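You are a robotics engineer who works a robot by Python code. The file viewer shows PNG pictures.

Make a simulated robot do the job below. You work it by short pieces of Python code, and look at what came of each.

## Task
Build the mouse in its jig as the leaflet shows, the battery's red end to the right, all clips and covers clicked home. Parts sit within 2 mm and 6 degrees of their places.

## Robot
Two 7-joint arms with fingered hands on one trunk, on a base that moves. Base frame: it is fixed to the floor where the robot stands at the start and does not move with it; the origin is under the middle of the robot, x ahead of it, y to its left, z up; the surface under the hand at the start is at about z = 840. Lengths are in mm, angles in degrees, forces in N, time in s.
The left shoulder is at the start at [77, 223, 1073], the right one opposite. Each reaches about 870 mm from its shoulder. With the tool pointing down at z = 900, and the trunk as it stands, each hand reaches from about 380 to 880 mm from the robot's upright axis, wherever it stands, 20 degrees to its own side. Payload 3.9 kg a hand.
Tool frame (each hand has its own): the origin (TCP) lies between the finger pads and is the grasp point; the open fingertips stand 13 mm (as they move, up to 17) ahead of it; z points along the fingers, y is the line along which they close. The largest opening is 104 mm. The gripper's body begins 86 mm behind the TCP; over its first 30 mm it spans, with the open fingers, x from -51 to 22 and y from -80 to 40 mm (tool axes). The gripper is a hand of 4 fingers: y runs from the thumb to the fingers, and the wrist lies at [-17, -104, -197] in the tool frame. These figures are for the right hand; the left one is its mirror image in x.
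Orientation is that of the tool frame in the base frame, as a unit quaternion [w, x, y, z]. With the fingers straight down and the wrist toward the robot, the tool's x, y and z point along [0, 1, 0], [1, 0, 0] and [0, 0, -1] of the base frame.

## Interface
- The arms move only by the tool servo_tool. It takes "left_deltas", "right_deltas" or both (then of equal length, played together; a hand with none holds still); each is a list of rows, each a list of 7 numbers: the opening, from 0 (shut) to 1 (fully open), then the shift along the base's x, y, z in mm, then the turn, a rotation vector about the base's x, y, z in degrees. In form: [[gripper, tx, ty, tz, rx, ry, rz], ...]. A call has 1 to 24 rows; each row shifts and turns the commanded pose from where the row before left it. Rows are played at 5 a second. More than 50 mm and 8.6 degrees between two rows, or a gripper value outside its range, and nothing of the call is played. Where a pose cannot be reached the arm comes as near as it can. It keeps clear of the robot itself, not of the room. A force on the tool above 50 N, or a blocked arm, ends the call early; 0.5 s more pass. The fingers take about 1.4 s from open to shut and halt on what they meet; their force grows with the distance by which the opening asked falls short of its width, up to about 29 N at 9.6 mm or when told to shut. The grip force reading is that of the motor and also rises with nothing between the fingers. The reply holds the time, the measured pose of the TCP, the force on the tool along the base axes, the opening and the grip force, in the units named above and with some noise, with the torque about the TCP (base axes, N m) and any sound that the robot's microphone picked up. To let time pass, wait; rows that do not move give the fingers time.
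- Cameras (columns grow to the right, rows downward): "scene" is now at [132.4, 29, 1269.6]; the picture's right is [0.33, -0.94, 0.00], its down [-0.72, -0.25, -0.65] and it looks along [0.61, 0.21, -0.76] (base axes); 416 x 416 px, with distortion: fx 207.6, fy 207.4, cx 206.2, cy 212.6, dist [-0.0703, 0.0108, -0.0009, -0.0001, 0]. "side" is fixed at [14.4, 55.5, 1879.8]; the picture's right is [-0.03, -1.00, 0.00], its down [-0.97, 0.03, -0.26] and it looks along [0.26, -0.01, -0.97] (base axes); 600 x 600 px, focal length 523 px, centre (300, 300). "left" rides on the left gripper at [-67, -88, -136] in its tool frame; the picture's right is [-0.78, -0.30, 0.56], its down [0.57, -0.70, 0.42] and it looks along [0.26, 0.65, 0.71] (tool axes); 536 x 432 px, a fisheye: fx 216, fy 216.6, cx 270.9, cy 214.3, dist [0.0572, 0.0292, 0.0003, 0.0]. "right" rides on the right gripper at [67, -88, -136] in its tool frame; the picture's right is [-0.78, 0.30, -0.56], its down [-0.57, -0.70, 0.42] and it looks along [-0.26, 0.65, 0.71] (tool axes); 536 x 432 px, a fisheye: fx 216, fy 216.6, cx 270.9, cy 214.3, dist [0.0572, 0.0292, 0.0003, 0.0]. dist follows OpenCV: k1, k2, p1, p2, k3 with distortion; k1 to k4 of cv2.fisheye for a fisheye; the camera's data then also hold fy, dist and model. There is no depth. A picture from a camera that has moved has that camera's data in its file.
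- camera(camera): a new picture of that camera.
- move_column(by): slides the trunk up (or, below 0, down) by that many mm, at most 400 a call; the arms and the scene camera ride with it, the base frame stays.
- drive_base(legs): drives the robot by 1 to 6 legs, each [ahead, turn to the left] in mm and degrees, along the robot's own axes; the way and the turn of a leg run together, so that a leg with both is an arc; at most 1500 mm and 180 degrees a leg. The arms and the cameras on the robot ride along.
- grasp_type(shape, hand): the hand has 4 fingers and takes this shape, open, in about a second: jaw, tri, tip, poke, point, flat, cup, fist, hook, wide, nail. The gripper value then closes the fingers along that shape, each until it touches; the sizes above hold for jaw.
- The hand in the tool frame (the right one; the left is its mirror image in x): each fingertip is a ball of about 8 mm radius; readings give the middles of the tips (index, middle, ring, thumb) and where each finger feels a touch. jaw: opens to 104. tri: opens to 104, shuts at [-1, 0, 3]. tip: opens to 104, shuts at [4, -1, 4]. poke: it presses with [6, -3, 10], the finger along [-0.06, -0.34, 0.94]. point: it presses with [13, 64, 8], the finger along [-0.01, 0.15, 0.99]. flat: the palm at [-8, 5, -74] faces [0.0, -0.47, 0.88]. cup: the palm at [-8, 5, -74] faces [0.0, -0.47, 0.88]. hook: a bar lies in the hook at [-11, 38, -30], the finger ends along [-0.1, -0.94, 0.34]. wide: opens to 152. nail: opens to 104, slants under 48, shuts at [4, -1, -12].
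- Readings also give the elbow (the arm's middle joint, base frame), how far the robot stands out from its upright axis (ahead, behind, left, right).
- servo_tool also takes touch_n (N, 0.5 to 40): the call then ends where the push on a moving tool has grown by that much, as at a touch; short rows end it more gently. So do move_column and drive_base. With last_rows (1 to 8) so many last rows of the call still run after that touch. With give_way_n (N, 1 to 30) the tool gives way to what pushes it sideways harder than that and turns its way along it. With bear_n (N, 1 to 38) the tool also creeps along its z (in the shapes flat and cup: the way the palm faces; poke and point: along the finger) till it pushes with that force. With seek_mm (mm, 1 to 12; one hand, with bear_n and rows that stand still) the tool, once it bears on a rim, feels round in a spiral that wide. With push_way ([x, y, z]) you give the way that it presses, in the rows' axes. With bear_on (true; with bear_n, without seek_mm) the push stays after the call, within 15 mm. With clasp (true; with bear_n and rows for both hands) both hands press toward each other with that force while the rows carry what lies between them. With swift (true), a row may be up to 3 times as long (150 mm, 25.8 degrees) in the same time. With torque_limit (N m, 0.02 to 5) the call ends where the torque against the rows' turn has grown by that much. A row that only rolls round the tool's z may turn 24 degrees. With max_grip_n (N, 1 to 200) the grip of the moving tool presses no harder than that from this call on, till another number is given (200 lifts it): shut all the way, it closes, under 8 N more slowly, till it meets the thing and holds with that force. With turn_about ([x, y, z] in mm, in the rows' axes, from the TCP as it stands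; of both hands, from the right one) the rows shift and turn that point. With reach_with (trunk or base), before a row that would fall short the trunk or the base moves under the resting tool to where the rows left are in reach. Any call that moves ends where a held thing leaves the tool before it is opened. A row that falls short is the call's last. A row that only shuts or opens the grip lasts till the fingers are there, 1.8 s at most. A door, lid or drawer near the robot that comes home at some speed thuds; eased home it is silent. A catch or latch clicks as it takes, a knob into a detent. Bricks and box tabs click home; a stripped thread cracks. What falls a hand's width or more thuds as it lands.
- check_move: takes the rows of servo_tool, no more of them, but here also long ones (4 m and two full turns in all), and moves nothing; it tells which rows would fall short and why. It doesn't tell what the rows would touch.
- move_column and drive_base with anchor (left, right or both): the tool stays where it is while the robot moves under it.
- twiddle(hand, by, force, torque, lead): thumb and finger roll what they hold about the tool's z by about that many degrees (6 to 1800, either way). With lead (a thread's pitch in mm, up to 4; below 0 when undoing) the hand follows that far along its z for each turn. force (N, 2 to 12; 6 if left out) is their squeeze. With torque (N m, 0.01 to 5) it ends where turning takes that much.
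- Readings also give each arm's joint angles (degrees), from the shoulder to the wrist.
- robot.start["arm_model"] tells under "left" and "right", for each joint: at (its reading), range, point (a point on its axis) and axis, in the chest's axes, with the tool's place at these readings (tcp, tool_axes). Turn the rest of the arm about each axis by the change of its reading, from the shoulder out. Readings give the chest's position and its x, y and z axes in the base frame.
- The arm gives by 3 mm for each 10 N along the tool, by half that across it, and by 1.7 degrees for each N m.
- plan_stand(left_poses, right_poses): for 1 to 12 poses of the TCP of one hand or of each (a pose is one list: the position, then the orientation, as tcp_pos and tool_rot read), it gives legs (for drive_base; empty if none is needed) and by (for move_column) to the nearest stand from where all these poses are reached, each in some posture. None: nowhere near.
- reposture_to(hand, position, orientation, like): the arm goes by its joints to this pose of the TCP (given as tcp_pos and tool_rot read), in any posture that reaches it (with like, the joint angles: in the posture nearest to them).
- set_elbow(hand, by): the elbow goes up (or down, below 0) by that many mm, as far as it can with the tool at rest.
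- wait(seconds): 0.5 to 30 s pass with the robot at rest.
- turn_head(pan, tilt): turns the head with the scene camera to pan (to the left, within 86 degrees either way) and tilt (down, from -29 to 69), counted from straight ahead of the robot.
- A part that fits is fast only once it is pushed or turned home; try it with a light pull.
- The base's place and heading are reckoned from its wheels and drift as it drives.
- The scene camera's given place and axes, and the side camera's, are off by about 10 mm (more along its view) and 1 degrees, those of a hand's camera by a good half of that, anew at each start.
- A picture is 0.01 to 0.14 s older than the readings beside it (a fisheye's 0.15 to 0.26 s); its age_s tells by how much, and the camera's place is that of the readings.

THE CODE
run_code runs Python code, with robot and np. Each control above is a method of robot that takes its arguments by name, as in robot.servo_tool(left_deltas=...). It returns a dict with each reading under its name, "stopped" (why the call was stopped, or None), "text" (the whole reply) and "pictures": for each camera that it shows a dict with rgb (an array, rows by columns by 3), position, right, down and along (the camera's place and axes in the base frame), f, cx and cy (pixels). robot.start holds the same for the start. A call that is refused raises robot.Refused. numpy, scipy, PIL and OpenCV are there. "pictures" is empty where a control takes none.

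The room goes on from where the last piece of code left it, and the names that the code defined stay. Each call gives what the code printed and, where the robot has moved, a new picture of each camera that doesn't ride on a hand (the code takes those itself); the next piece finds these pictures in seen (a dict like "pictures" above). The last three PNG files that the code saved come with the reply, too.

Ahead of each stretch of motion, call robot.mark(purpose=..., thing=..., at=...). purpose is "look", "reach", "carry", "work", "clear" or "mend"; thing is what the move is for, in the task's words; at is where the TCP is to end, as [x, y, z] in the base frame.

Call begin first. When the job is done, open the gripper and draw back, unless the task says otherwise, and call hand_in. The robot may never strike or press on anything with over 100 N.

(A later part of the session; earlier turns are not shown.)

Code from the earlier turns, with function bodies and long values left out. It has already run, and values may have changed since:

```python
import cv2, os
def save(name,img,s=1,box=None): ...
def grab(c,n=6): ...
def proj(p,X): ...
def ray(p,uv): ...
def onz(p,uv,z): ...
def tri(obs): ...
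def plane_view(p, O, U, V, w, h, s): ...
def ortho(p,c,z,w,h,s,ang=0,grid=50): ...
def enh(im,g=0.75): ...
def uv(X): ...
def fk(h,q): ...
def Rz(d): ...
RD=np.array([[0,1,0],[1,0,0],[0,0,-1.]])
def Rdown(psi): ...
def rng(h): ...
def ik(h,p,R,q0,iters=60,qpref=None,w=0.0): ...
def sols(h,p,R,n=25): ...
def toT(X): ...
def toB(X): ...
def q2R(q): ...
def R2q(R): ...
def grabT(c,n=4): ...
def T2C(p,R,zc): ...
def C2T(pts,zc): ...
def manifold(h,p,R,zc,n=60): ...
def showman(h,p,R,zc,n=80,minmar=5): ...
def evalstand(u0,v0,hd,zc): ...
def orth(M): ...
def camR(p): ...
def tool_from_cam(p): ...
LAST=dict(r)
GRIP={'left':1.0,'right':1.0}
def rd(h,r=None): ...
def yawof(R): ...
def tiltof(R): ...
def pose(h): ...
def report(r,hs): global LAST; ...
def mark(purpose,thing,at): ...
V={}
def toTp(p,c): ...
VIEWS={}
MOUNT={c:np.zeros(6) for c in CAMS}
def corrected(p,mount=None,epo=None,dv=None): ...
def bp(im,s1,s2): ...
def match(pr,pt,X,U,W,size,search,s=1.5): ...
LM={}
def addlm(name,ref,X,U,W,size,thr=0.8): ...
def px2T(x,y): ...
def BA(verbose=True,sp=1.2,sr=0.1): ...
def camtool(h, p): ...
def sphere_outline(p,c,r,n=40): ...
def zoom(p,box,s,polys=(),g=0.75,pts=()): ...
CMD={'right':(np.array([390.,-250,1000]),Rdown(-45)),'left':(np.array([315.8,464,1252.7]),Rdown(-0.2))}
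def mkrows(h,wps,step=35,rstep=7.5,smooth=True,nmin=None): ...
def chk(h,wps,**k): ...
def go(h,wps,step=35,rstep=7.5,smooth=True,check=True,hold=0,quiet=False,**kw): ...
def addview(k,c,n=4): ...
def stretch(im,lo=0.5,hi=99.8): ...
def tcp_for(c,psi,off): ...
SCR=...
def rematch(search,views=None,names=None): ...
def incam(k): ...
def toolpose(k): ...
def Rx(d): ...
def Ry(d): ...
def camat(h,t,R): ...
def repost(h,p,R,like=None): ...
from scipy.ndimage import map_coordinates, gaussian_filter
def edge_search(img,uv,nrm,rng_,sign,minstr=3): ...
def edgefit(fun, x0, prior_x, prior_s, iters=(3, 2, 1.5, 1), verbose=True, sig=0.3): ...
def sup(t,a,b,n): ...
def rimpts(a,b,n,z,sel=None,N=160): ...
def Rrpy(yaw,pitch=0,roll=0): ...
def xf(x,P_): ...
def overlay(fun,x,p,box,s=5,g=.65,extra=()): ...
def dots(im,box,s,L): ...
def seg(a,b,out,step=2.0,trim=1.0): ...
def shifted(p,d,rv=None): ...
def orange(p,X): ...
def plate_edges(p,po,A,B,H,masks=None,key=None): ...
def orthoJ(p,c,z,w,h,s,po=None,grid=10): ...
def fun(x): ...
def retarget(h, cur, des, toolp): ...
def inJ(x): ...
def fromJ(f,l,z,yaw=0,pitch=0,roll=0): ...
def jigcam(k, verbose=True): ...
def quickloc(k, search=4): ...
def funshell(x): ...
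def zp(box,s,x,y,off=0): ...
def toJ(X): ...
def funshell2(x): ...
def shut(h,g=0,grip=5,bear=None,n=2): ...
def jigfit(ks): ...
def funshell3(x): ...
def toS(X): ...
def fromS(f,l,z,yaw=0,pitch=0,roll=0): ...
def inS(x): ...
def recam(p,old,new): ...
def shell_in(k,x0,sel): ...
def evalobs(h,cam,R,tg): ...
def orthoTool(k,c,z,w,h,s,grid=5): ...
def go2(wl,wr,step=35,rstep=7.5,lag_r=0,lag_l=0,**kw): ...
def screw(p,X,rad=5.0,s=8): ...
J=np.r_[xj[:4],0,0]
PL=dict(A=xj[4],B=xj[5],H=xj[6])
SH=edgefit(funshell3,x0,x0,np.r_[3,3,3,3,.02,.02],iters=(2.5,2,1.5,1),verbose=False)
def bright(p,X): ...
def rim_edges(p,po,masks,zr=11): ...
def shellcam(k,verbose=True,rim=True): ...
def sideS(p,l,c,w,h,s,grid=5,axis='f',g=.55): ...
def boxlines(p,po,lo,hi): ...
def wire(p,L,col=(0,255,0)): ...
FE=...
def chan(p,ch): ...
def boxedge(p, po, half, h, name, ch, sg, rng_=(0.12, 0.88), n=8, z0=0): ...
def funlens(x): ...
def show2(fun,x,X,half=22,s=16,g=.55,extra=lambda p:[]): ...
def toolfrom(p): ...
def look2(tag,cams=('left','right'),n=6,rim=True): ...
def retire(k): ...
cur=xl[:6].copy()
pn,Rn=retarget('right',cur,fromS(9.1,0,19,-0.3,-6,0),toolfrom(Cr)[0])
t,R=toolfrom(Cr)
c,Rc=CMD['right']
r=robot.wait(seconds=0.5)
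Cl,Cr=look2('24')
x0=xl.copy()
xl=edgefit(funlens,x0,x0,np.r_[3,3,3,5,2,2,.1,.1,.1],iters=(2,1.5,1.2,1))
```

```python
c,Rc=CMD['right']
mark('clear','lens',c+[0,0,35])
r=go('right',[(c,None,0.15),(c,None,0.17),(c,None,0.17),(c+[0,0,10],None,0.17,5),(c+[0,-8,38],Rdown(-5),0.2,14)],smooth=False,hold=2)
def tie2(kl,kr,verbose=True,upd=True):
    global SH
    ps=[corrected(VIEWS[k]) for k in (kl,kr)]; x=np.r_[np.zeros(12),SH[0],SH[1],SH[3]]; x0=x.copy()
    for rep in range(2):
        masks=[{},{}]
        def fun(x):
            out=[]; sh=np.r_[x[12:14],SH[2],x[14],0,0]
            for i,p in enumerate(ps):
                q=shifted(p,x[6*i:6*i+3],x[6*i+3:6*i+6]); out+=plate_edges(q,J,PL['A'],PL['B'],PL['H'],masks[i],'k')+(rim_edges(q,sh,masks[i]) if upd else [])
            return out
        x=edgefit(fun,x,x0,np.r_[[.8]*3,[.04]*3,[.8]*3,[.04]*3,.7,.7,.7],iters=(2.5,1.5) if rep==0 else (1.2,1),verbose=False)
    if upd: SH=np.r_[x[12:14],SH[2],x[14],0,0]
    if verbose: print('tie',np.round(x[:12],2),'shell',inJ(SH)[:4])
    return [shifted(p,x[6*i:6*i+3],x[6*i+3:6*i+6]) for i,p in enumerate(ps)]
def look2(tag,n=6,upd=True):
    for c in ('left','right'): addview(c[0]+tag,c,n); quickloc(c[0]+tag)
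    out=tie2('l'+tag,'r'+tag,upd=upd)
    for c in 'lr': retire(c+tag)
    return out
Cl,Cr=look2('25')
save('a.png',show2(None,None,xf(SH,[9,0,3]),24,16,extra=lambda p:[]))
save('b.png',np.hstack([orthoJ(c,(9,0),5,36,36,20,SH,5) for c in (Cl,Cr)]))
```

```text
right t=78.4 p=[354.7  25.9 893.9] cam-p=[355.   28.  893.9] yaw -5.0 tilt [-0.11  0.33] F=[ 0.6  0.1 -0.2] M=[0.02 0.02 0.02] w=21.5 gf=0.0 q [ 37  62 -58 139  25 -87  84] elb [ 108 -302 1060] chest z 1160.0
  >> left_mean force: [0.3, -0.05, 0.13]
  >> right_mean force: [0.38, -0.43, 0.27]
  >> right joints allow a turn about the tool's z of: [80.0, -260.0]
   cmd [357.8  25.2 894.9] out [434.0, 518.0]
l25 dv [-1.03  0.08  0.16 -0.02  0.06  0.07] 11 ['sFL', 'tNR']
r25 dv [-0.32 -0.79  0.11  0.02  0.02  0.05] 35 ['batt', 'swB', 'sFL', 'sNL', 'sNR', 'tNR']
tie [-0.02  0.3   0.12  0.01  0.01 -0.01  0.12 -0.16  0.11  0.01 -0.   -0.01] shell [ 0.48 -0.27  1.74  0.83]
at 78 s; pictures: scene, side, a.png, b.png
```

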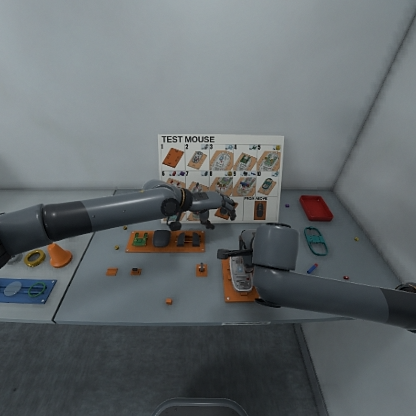

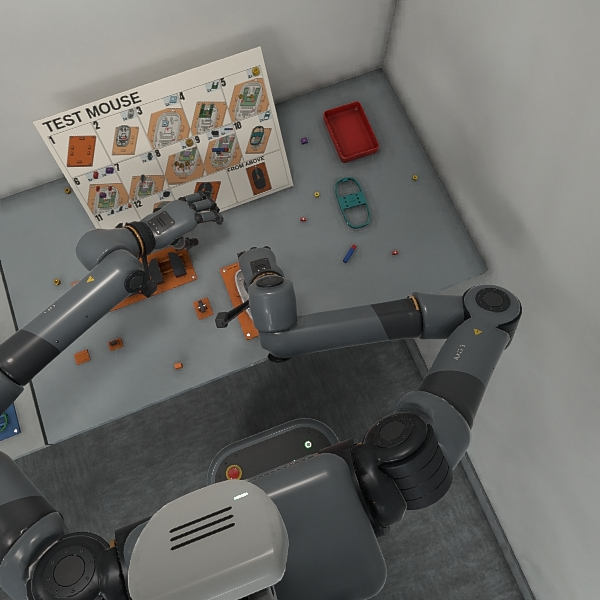

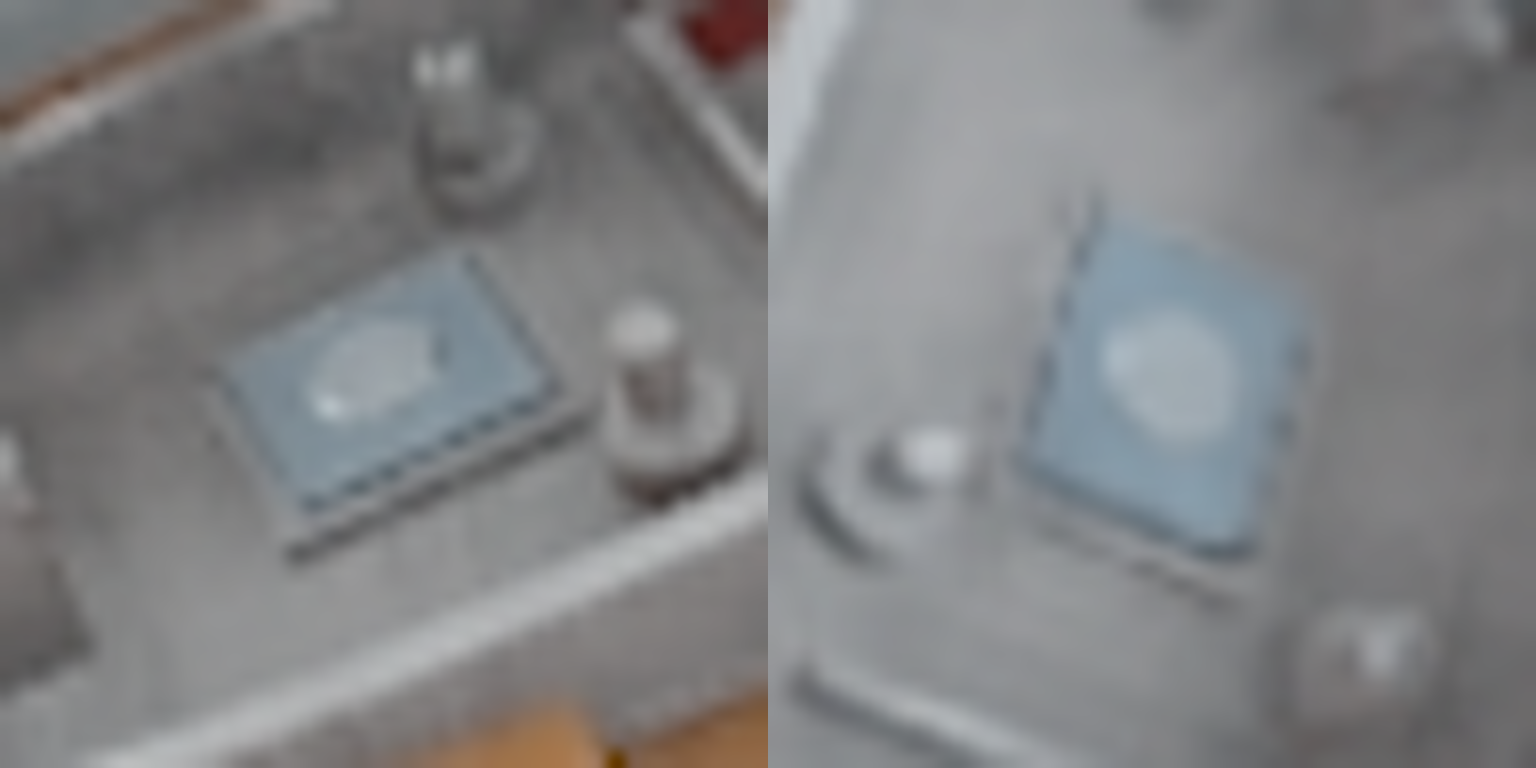

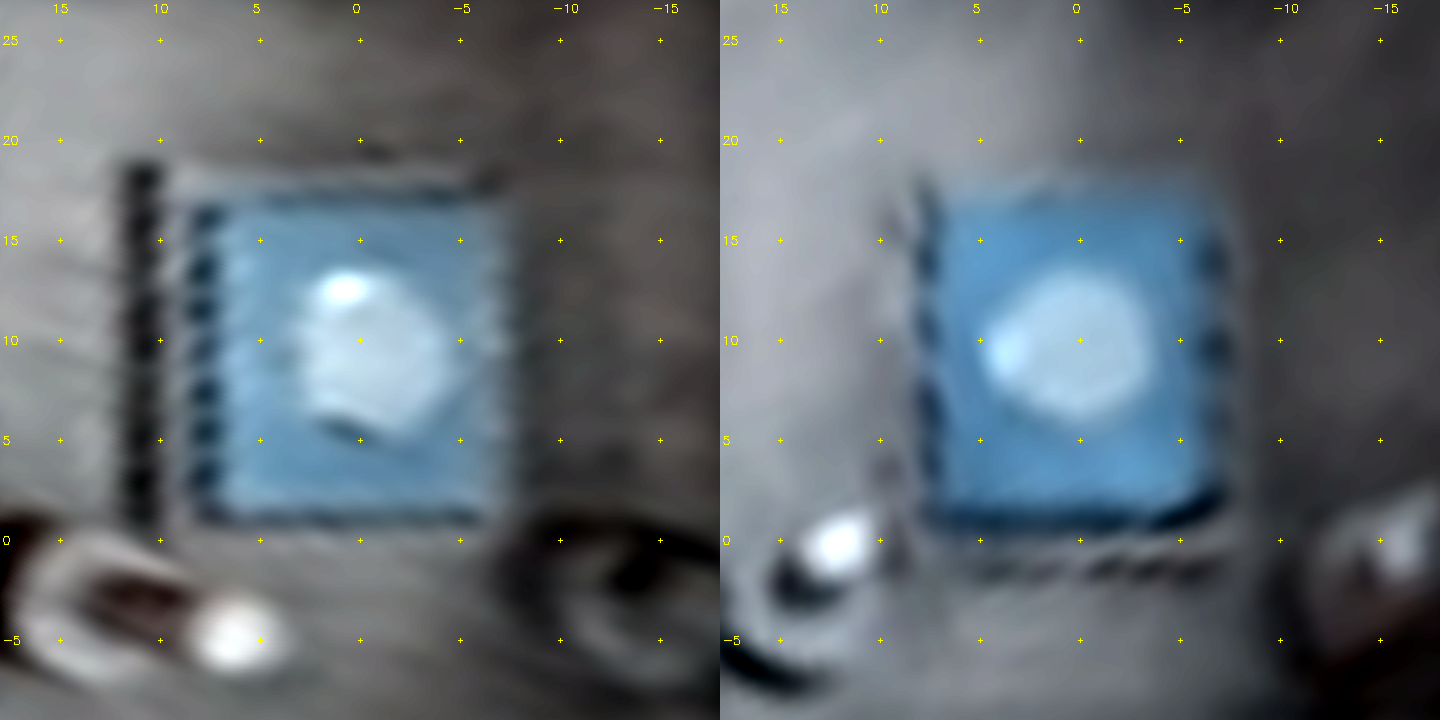

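```python
rk=np.array([467,263,846,1.2,0,0.])
ims=[orthoJ(corrected(VIEWS[k]),(0,88),10,64,84,8,rk,10) for k in ['l1','0left','0side']]
save('a.png',np.hstack(ims))
p=corrected(VIEWS['l1']); save('b.png',np.hstack([zoom(p,(265,270,335,350),10,g=.6),zoom(corrected(VIEWS['0left']),(280,345,336,409),12,g=.6)[:800] if False else cv2.resize(zoom(corrected(VIEWS['0left']),(280,345,336,409),12,g=.6),(700,800))]))
print(p['position'])
```

```text
[ 447.19117019  236.06642547 1068.62096802]
at 78 s; pictures: a.png, b.png
```

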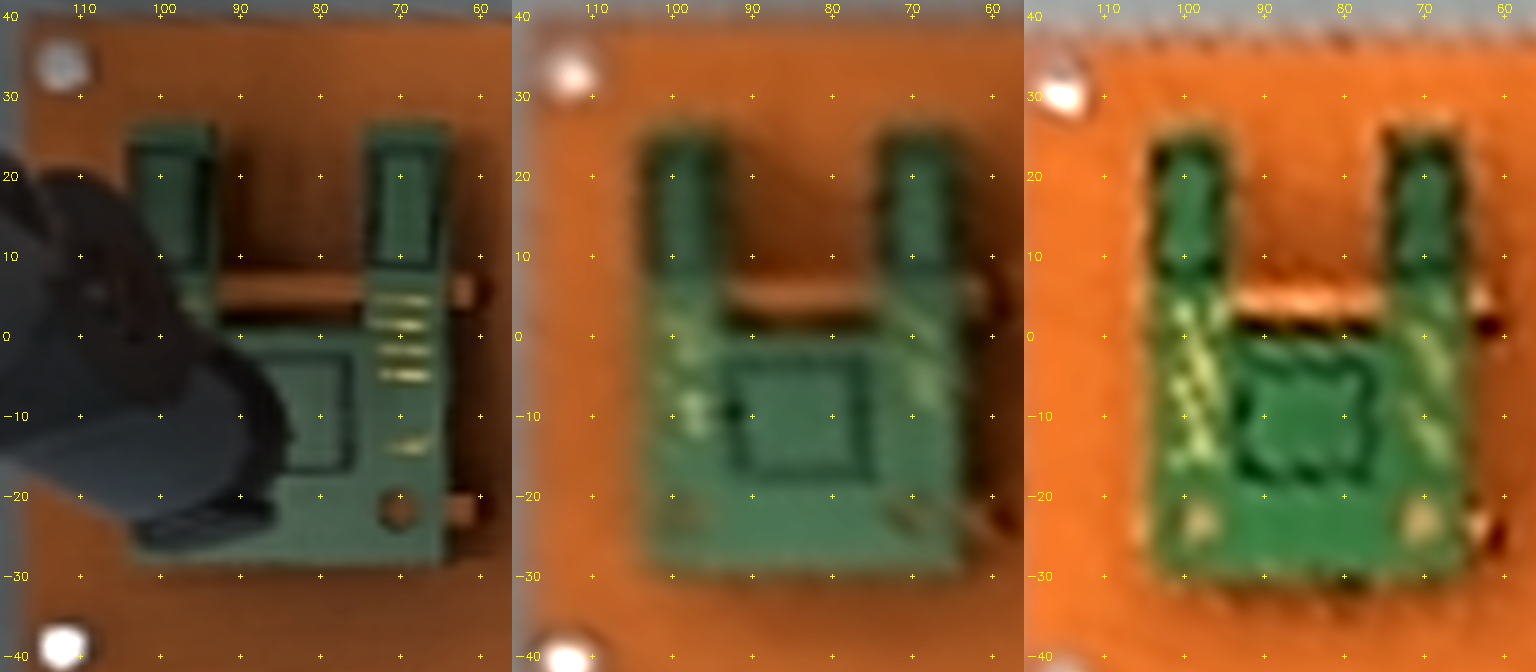

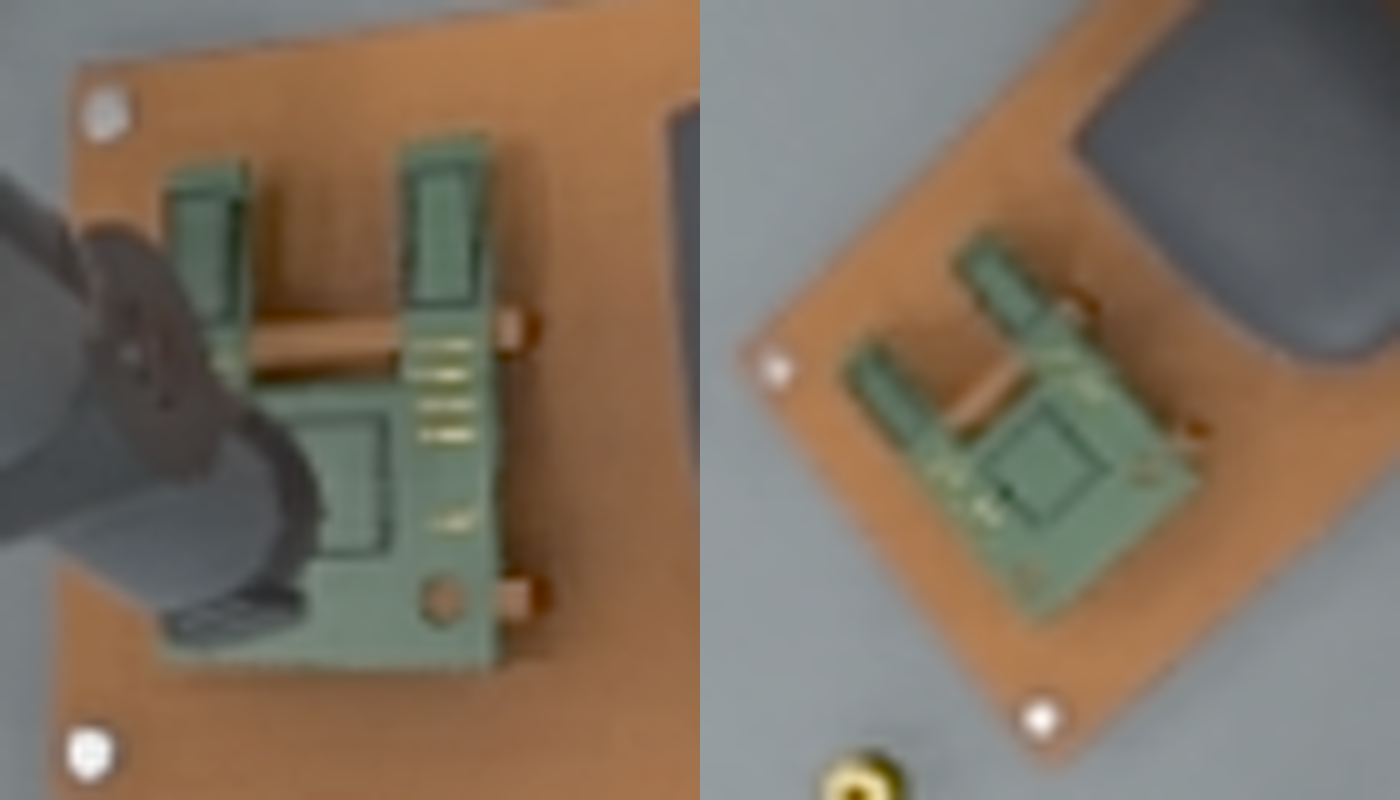

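```python
OBS_R2=(np.array([492.,-12,911]),Rz(70)@Ry(-25)@RD)
pc=xf(rk,[-13.7,84,8.4]); print(pc)
t=tcp_for(pc,11.5,[-4.6,-1.5,-4.6]); print(t)
mark('reach','circuit board',t)
r=robot.grasp_type(shape='nail',hand='left'); GRIP['left']=1.0; report(r,['left'])
r=go2([([470,200,935],Rz(-35)@Ry(-12)@RD,0.6),([458,320,910],5,0.35),(t+[0,0,26],11.5,0.31)],[([400,-40,925],20),(OBS_R2[0]+[0,-25,8],Rz(60)@Ry(-20)@RD),OBS_R2],step=35,rstep=8,lag_r=3)
r=robot.wait(seconds=0.5); report(r,['left']); print(r['left_fingertips'])
p=addview('l26','left',6); quickloc('l26'); p=corrected(VIEWS['l26'])
addview('r26','right',6); quickloc('r26')
save('a.png',enh(p['rgb']),2)
save('b.png',np.hstack([orthoJ(corrected(VIEWS[k]),(0,88),10,64,84,10,rk,10) for k in ['l26','l1']]))
```

```text
[451.54384137 346.69466626 854.4       ]
[452.09663592 351.5013718  849.8       ]
left t=79.3 p=[492.3  86.7 912.2] cam-p=[491.2  86.3 913.4] yaw -70.0 tilt [  8.5  -23.31] F=[0.1 0.9 0. ] M=[ 0.02 -0.03 -0.06] w=93.0 gf=0.0 q [ 66  49 -72  99  96 -21 -19] elb [ 216  515 1116] chest z 1160.0
left t=83.1 p=[450.3 351.  874.7] cam-p=[452.5 350.5 875.2] yaw 11.3 tilt [ 0.1  -0.02] F=[0.5 0.7 0.5] M=[0.02 0.   0.  ] w=32.2 gf=0.1 q [ 48  71 -66 122  34 -70  85] elb [ 122  612 1116] chest z 1161.6
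right t=83.1 p=[490.2 -11.8 910. ] cam-p=[489.5 -10.2 910.6] yaw 70.1 tilt [ 8.02 23.64] F=[ 0.5  0.2 -0.6] M=[ 0.02 -0.01  0.01] w=21.5 gf=0.0 q [ 39  63 -38  95 120 -48 -56] elb [ 116 -303 1080] chest z 1161.6
  >> left joints allow a turn about the tool's z of: [230.0, -100.0]
  >> right joints allow a turn about the tool's z of: [20.0, -140.0]
left t=83.6 p=[450.3 350.8 874.9] cam-p=[452.6 350.3 875.3] yaw 11.3 tilt [ 0.13 -0.02] F=[ 0.7 -0.5 -0.3] M=[ 0.02 -0.01  0.02] w=32.2 gf=0.0 q [ 48  71 -66 122  34 -70  85] elb [ 122  612 1116] chest z 1161.5
  >> left_mean force: [-0.14, 0.04, -0.2]
  >> right_mean force: [0.05, -0.25, -0.07]
[[-9.2, 22.7, -12.0], [10.7, -4.2, -45.6], [30.0, -7.3, -54.0], [-1.2, -25.3, -12.5]]
l26 dv [-0.86  0.28  0.41  0.02 -0.01 -0.04] 22 ['tNR']
r26 dv [-0.16  0.57 -0.34 -0.05 -0.02 -0.12] 30 ['sFR', 'tNR']
at 84 s; pictures: scene, side, a.png, b.png
```

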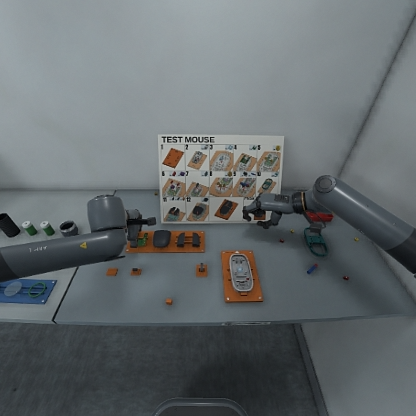

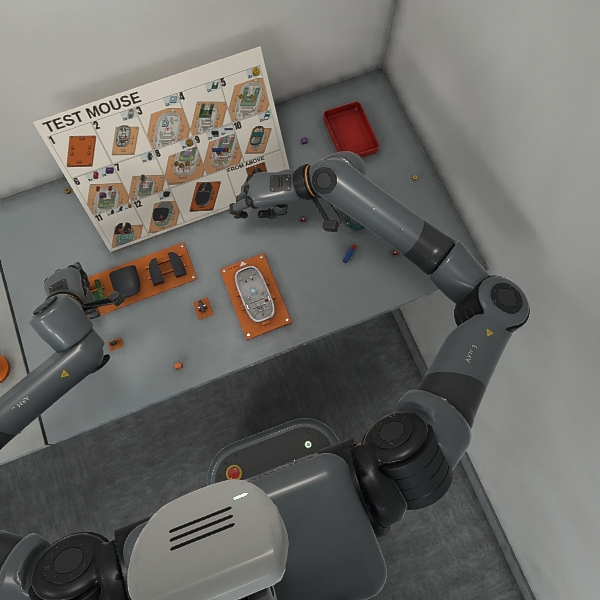

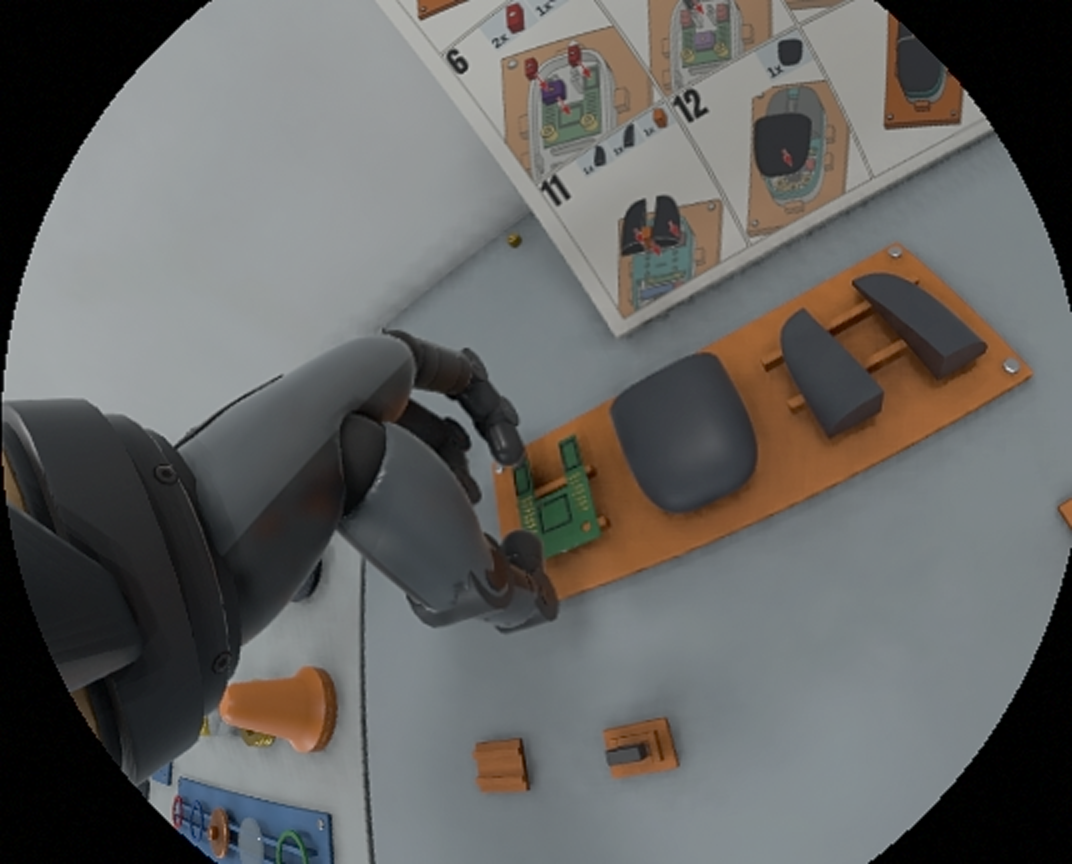

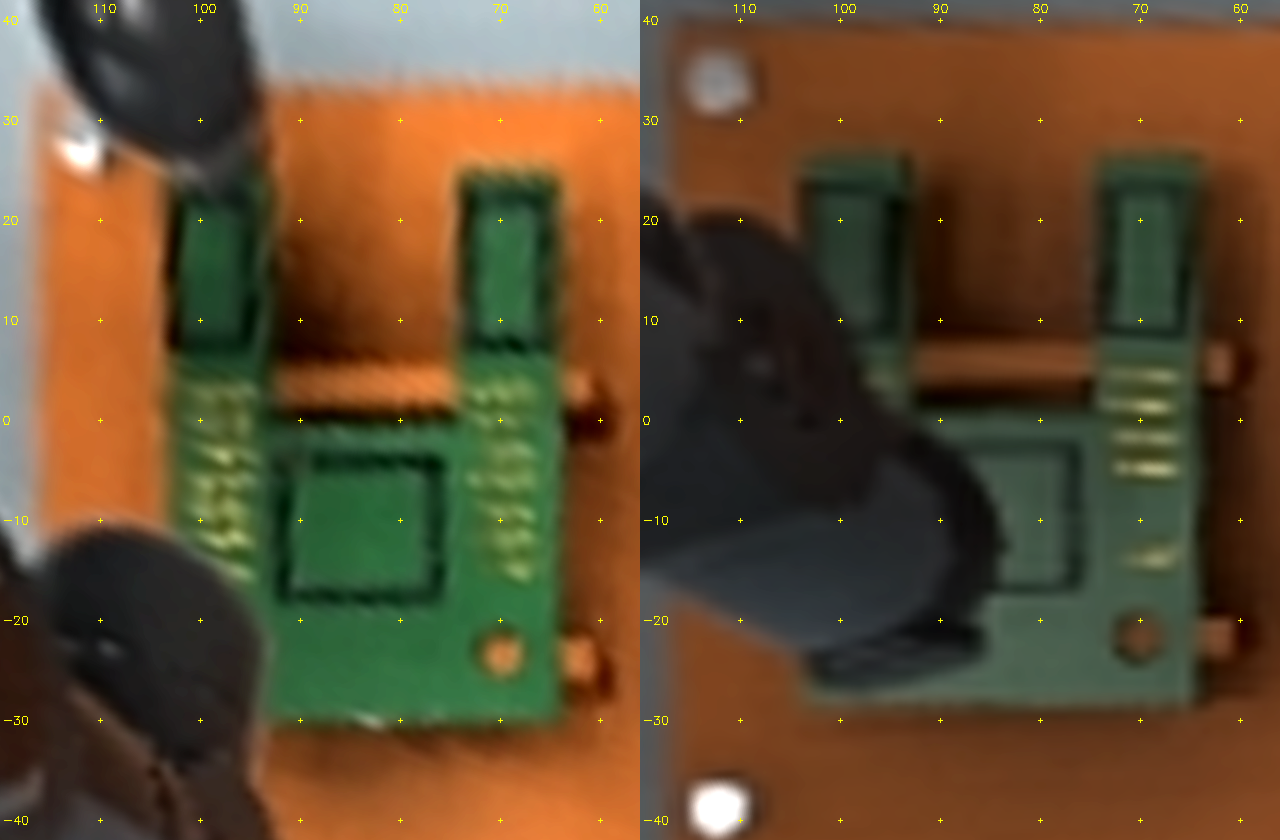

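```python
LM['tFL']['X']=xf(rk,[35,117,0.3]); LM['tNL']['X']=xf(rk,[-39,117,0.3]); LM['tFL']['X0']=LM['tFL']['X'].copy(); LM['tNL']['X0']=LM['tNL']['X'].copy()
rematch(4,names=['tFL','tNL']); BA(False); print({n:(np.round(LM[n]['X'],1),len(LM[n]['obs'])) for n in SCR}, MOUNT['left'],MOUNT['right'])
def polyedges(p,po,poly,h,ch,sg,masks,key,inside,outside,step=2.0,trim=1.2):
    # silhouette of a prism: top edge on far sides, bottom edge on near sides; poly is counter-clockwise
    out=[]; cam=Rrpy(*po[3:6]).T@(p['position']-po[:3]); n=len(poly)
    for j in range(n):
        a=np.array(poly[j],float); b=np.array(poly[(j+1)%n],float); L=np.linalg.norm(b-a); t=(b-a)/L; o=np.array([t[1],-t[0]])
        z=0 if (cam[:2]-a)@o>0 else h
        if (key,j,'n') not in masks: masks[key,j,'n']=max(2,int(L/step))
        q=a+np.linspace(trim,L-trim,masks[key,j,'n'])[:,None]*t; q=np.c_[q,np.full(len(q),z)]
        X,Xo,Xt=xf(po,q),xf(po,q+[*o,0]),xf(po,q+[*t,0])
        if (key,j) not in masks: masks[key,j]=inside(rgbat(p,X-(Xo-X)*3))&outside(rgbat(p,X+(Xo-X)*3))
        m=masks[key,j]
        if m.sum()>1: out.append((p,X[m],Xo[m],Xt[m],ch,sg))
    return out
def rgbat(p,X):
    u=proj(p,X); im=p['rgb'].astype(float)
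    return np.stack([map_coordinates(im[...,i],[u[:,1],u[:,0]],order=1,cval=0) for i in range(3)],1)
def pcbpoly(rear=-7,front=48.5,notch=23.5,w=20,nw=9.5): return [(rear,-w),(front,-w),(front,-nw),(notch,-nw),(notch,nw),(front,nw),(front,w),(rear,w)]
isgreen=lambda c:(c[:,1]-c[:,0]>4)&(c[:,1]-c[:,2]>2)
isorange=lambda c:(c[:,0]-c[:,1]>10)
def circle(p,po,c,r,z,ch,sg,n=14,arc=(0,360)):
    a=np.radians(np.linspace(*arc,n,endpoint=False)); o=np.c_[np.cos(a),np.sin(a),0*a]; q=np.array([c[0],c[1],z])+r*o; t=np.c_[-o[:,1],o[:,0],0*a]
    return (p,xf(po,q),xf(po,q+o),xf(po,q+t),ch,sg)
ks=['l26','l1','0left','0side']; C={k:corrected(VIEWS[k]) for k in ks}; masks={}
def fun(x):
    out=[]; po=np.r_[x[:4],0,0]
    for i,k in enumerate(ks):
        p=shifted(C[k],x[10+3*i:13+3*i]); out+=polyedges(p,po,pcbpoly(*x[4:9]),1.6,'r',1,masks,k,isgreen,isorange)
        if i<2: out.append(circle(p,po,(0,-14),x[9],0.8,'r',-1))
    return out
x0=np.r_[xf(rk,[-22,84,6]),1.2,-7,48.5,23.5,20,9.5,2.3,np.zeros(12)]
xp=edgefit(fun,x0,x0,np.r_[3,3,4,2,1,1,1,1,1,1,np.full(12,.3)],iters=(3,2,1.5,1))
t,R=toolfrom(shifted(C['l26'],xp[10:13])); print(t,CMD['left'][0])
save('a.png',overlay(fun,xp,C['l26'],np.array((240,205,320,295)),11))
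```

```text
{'sFL': (array([417.7,  79.7, 850. ]), 5), 'sFR': (array([419.7,  -4.2, 850.1]), 5), 'sNL': (array([269.6,  76.6, 850.3]), 11), 'sNR': (array([271.5,  -7.3, 850.3]), 8), 'tFR': (array([505.5, 146.4, 845.7]), 4), 'tNR': (array([429.3, 144.8, 845.7]), 10), 'tFL': (array([499.5, 380.7, 846.3]), 1), 'tNL': (array([424.5, 380.6, 845.3]), 2)} [  4.98680083   2.4462975  -12.87742053   0.50514728   0.47138348   0.27511788] [0.58601527 2.35142361 9.61570839 0.43512818 0.4758106  0.35303552]
x [443.21 347.91 851.28   0.98  -6.98  48.91  23.82  19.8    9.71   1.95  -0.13   0.04   0.05  -0.03  -0.03  -0.03   0.16  -0.    -0.01  -0.    -0.03  -0.01] 
sd [0.24 0.31 0.63 0.14 0.15 0.24 0.19 0.08 0.08 0.09 0.22 0.19 0.26 0.22 0.2  0.27 0.21 0.21 0.28 0.22 0.21 0.28]
edges [(27, 27, 0.01), (4, 4, 0.0), (11, 11, 0.12), (9, 9, 0.03), (12, 12, 0.12), (17, 17, 0.0), (15, 15, 0.13), (14, 14, 0.06), (26, 26, 0.12), (4, 4, 0.07), (12, 12, 0.06), (8, 8, 0.19), (12, 12, 0.06), (4, 4, 0.0), (4, 4, 0.01), (15, 15, 0.02), (14, 14, 0.06), (19, 19, 0.13), (10, 10, 0.12), (8, 8, 0.01), (4, 4, 0.01), (21, 21, 0.12), (18, 18, 0.0), (6, 6, 0.02), (10, 10, 0.01), (9, 9, 0.01), (4, 4, 0.11), (2, 2, 0.07), (25, 25, 0.11), (18, 18, 0.0)]
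[451.84637797 350.6443859  875.77986707] [452.09663592 351.5013718  875.8       ]
at 84 s; pictures: a.png
```

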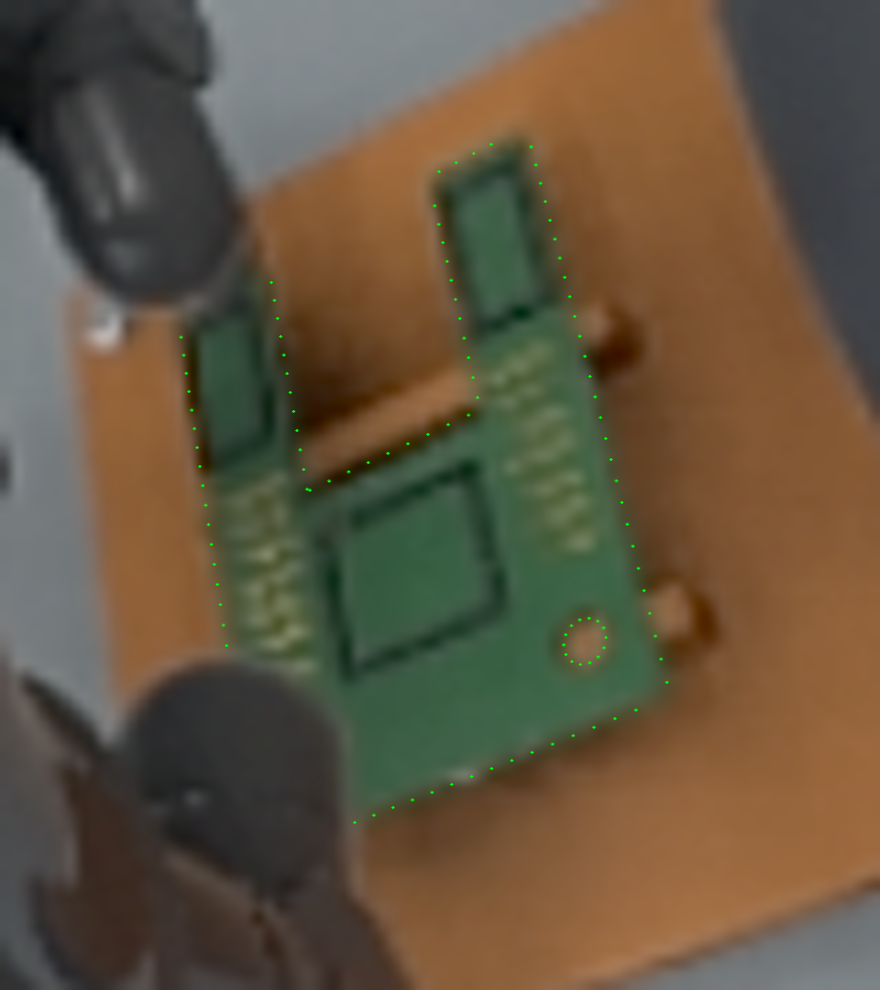

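```python
PCB0=np.r_[xp[:4],0,0]
c=CMD['left'][0]; d=tcp_for(xf(PCB0,[8.5,0,0]),11.5,[-5,-1.3,0])-t; tgt=np.r_[c[:2]+d[:2],853]; print(tgt)
mark('reach','circuit board',tgt-[0,0,7])
r=go('left',[(tgt+[0,0,8],11.5,None,8),(tgt,None,None,4),(tgt-[0,0,9.5],None,None,1.2)],smooth=False,touch_n=1.5)
r=robot.wait(seconds=0.5); report(r,['left']); print(r['left_fingertips'])
p=addview('l27','left',6); quickloc('l27'); p=corrected(VIEWS['l27']); ct=camtool('left',p); print(toolfrom(p)[0])
save('a.png',zoom(p,(225,190,315,300),9,[(sphere_outline(ct,x,7),(0,255,0)) for x in LAST['left_fingertips'][::3]],0.6))
```

```text
[452.23887496 354.0682638  853.        ]
left t=87.0 p=[451.  353.8 846.9] cam-p=[450.6 354.2 847. ] yaw 11.3 tilt [0.1 0.1] F=[ 0.1 -0.6  1.4] M=[-0.01 -0.03  0.  ] w=31.8 gf=0.0 q [ 45  69 -68 120  30 -68  86] elb [ 120  611 1103] chest z 1161.5
  >> left_touch: [[-13.0, 17.0, -4.6], -, -, -]
  >> left joints allow a turn about the tool's z of: [230.0, -100.0]
  >> stopped in row 12 (left hand): the force on the tool changed by as much as was asked; the commanded pose now lies on the row's line, as far along as the tool got
  STOPPED: stopped in row 12 (left hand): the force on the tool changed by as much as was asked; the commanded pose now lies on the row's line, as far along as the tool got
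   cmd [451.  353.8 846.9] out [529.0, 529.0]
left t=87.5 p=[451.  353.8 847.1] cam-p=[450.6 354.  847.2] yaw 11.3 tilt [0.13 0.1 ] F=[0.5 0.9 1.1] M=[-0.03 -0.02 -0.03] w=32.3 gf=0.1 q [ 45  69 -68 120  30 -68  86] elb [ 120  611 1103] chest z 1161.5
  >> left_mean force: [-0.59, -0.07, 1.5]
  >> left_touch: [[-12.4, 17.9, -3.5], -, -, -]
  >> right_mean force: [-0.05, -0.11, 0.21]
[[-9.2, 22.7, -12.0], [10.7, -4.2, -45.6], [30.0, -7.3, -54.0], [-1.2, -25.3, -12.5]]
l27 dv [ 0.71 -0.67  0.67 -0.05 -0.04 -0.01] 18 ['tNR']
[451.44645382 353.2144537  847.84726141]
at 87 s; pictures: scene, side, a.png
```

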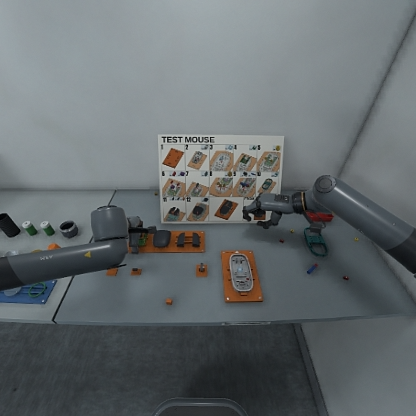

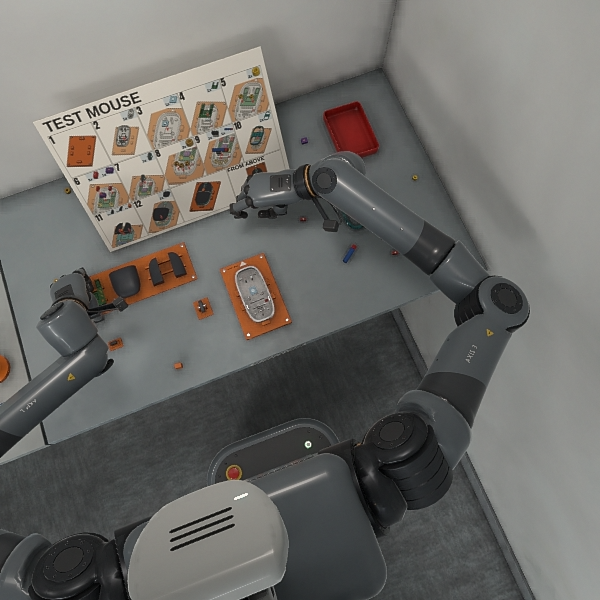

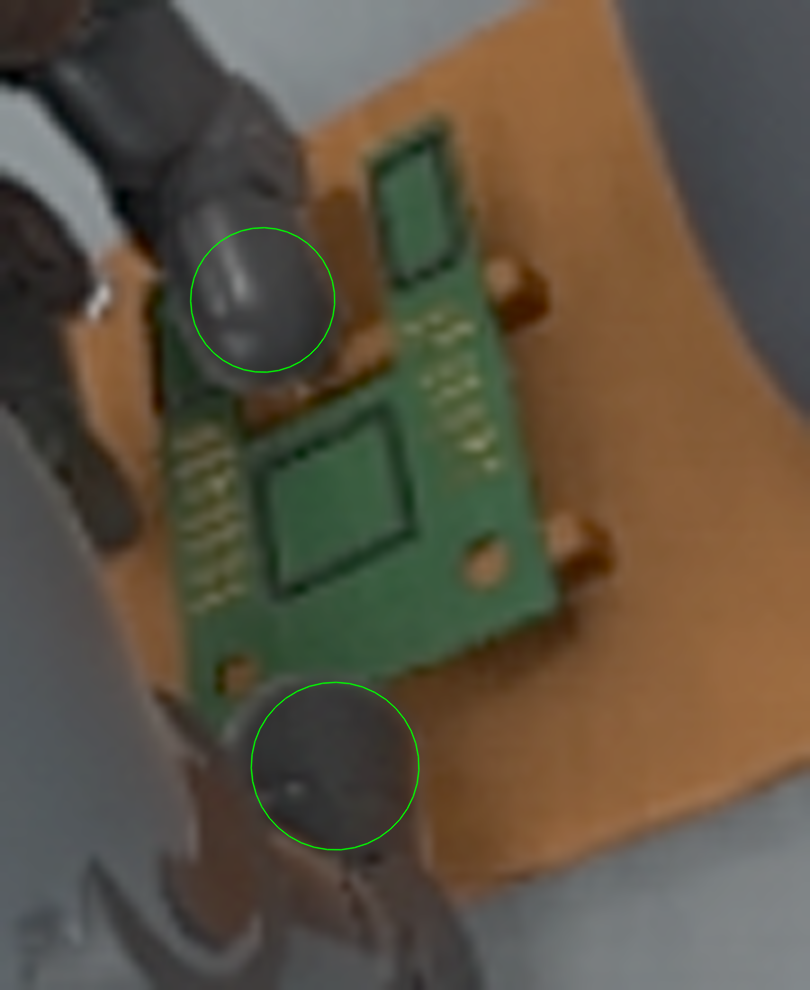

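```python
r=shut('left',0.12,5,None,3)
p=addview('l28','left',4)
if r['left_width']>20:
    c=CMD['left'][0]
    mark('carry','circuit board',c+[0,0,24])
    r=go('left',[(c+[0,0,6],None,None,3),(c+[0,0,26],None,None,8)],smooth=False,hold=2)
    print(r['left_fingertips'])
p2=addview('l29','left',6)
save('a.png',np.hstack([zoom(p,(230,195,310,295),9,g=.55),zoom(p2,(230,195,310,295),9,g=.55)]))
```

```text
left t=89.0 p=[451.1 353.9 846.8] cam-p=[450.7 354.1 847. ] yaw 11.3 tilt [0.08 0.11] F=[-0.  -0.3  0.6] M=[ 0.02 -0.03 -0.01] w=24.3 gf=5.5 q [ 45  69 -68 120  30 -68  85] elb [ 120  611 1103] chest z 1161.5
  >> left_mean force: [-0.23, -0.13, 1.13]
  >> left_touch: [[-4.0, 14.8, -5.6], -, -, [-1.1, -16.3, -5.3]]
  >> right_mean force: [-0.18, -0.02, 0.13]
  >> left joints allow a turn about the tool's z of: [230.0, -100.0]
   tips [[-9.7, 19.7, -12.1], [0.2, -22.1, -13.4]]
left t=90.5 p=[450.1 353.4 872.2] cam-p=[452.  354.1 870.8] yaw 11.3 tilt [0.02 0.05] F=[-0.1 -0.3 -0.8] M=[ 0.02 -0.02 -0.01] w=24.2 gf=4.4 q [ 47  71 -66 122  34 -70  84] elb [ 117  613 1114] chest z 1161.5
  >> left_mean force: [-0.09, -0.17, 0.03]
  >> left_touch: [[-4.1, 14.1, -5.1], -, -, [-0.9, -16.1, -4.0]]
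  >> right_mean force: [0.13, 0.24, 0.2]
  >> left joints allow a turn about the tool's z of: [230.0, -100.0]
   cmd [451.  353.8 872.9] out [531.0, 529.0]
[[-9.7, 19.7, -12.1], [11.2, -4.3, -54.2], [30.2, -6.0, -61.8], [0.2, -21.2, -13.5]]
at 91 s; pictures: scene, side, a.png
```

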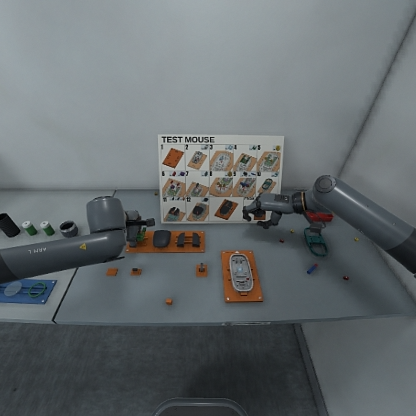

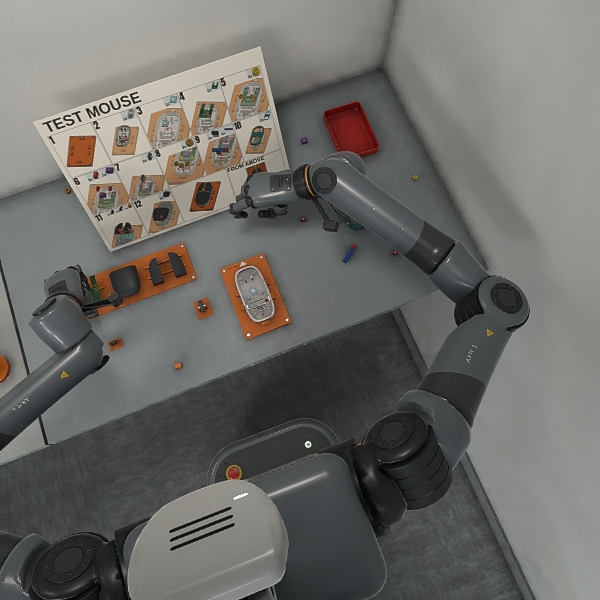

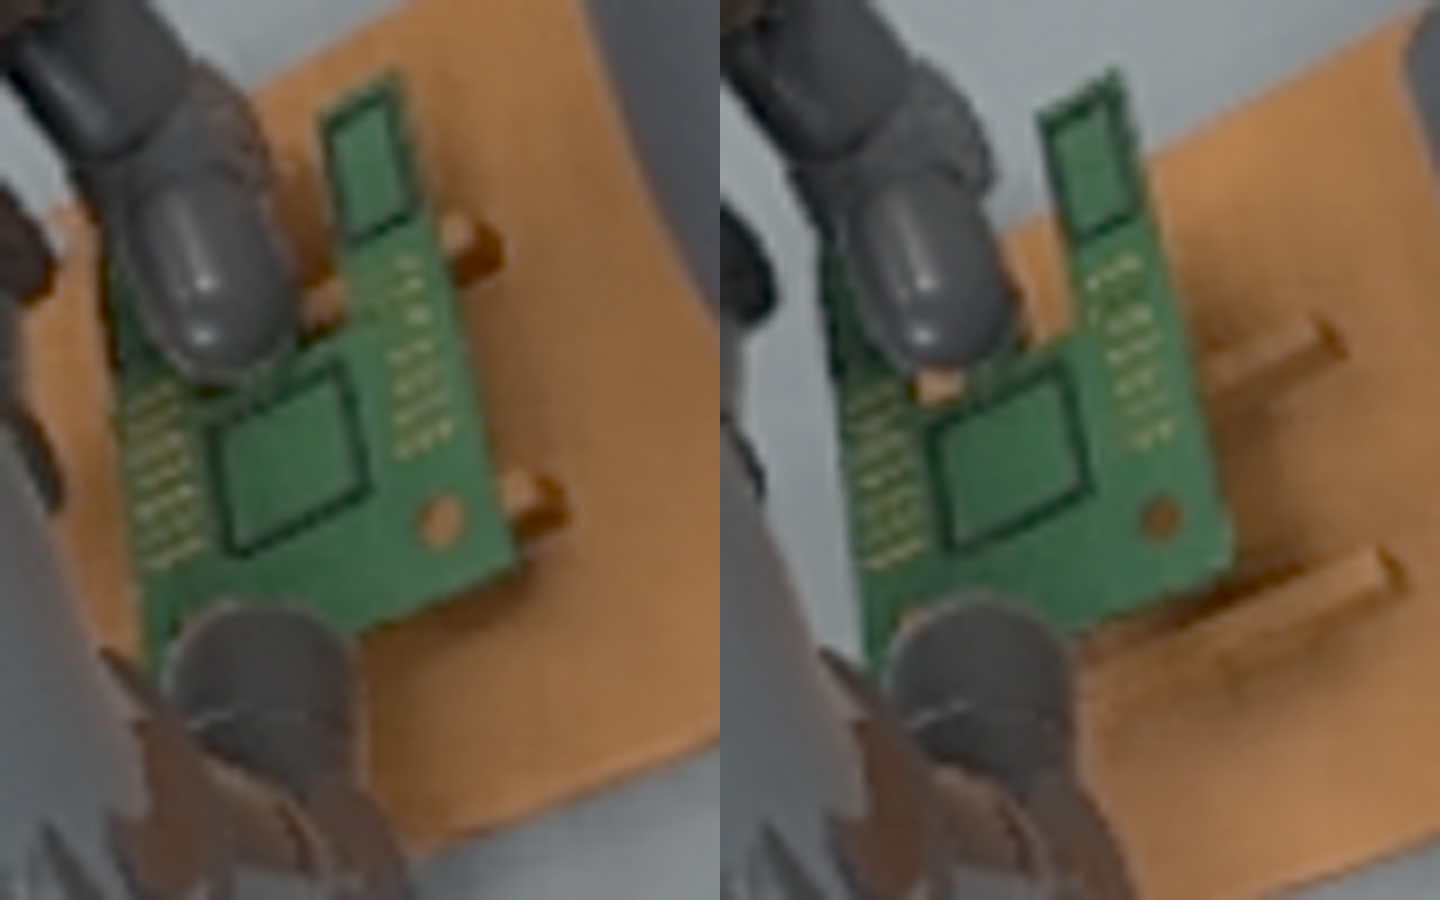

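```python
Rn=Rz(SH[3]-1.0)@Ry(-6)@Rdown(11.3)
t=tcp_for(xf(SH,[-2.5,0,22]),Rn,[-3.5,-9.7,-4.3]); print(t)
mark('carry','circuit board',t-[0,0,13])
r=go('left',[([430,300,905],None),([365,100,905],Rn),(t+[0,5,14],Rn,None,20),(t,Rn,None,8)],step=32,hold=3)
Cl,Cr=look2('30')
save('a.png',enh(Cr['rgb']),2)
save('b.png',show2(None,None,xf(SH,[12,0,20]),48,8))
```

```text
[351.84221593  41.54655446 868.65908255]
left t=94.4 p=[352.6  42.4 868.1] cam-p=[352.4  42.8 869.4] yaw 12.5 tilt [5.61 0.19] F=[-1.1 -0.4  0.1] M=[-0.02 -0.    0.  ] w=24.5 gf=5.0 q [  63   19  -82  109   22 -104  111] elb [ 228  387 1040] chest z 1161.6
  >> left_mean force: [0.03, 0.13, -0.21]
  >> left_touch: [[-4.4, 14.0, -4.5], -, -, [0.1, -15.6, -4.9]]
  >> right_mean force: [0.0, -0.41, -0.31]
  >> left joints allow a turn about the tool's z of: [100.0, -60.0]
   cmd [351.8  41.5 868.7] out [305.0, 529.0]
l30 dv [ 0.3  -0.39 -0.62  0.01  0.08 -0.06] 49 ['clipA', 'frplate', 'batt', 'frplate2', 'sNL', 'sNR']
r30 dv [ 0.13  0.09 -0.38 -0.05  0.   -0.07] 30 ['sFR', 'tNR']
tie [-0.19 -0.56  0.85  0.02  0.01 -0.01 -0.21 -1.29  1.3   0.    0.    0.01] shell [0.53 0.03 1.74 0.85]
at 94 s; pictures: scene, side, a.png, b.png
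```

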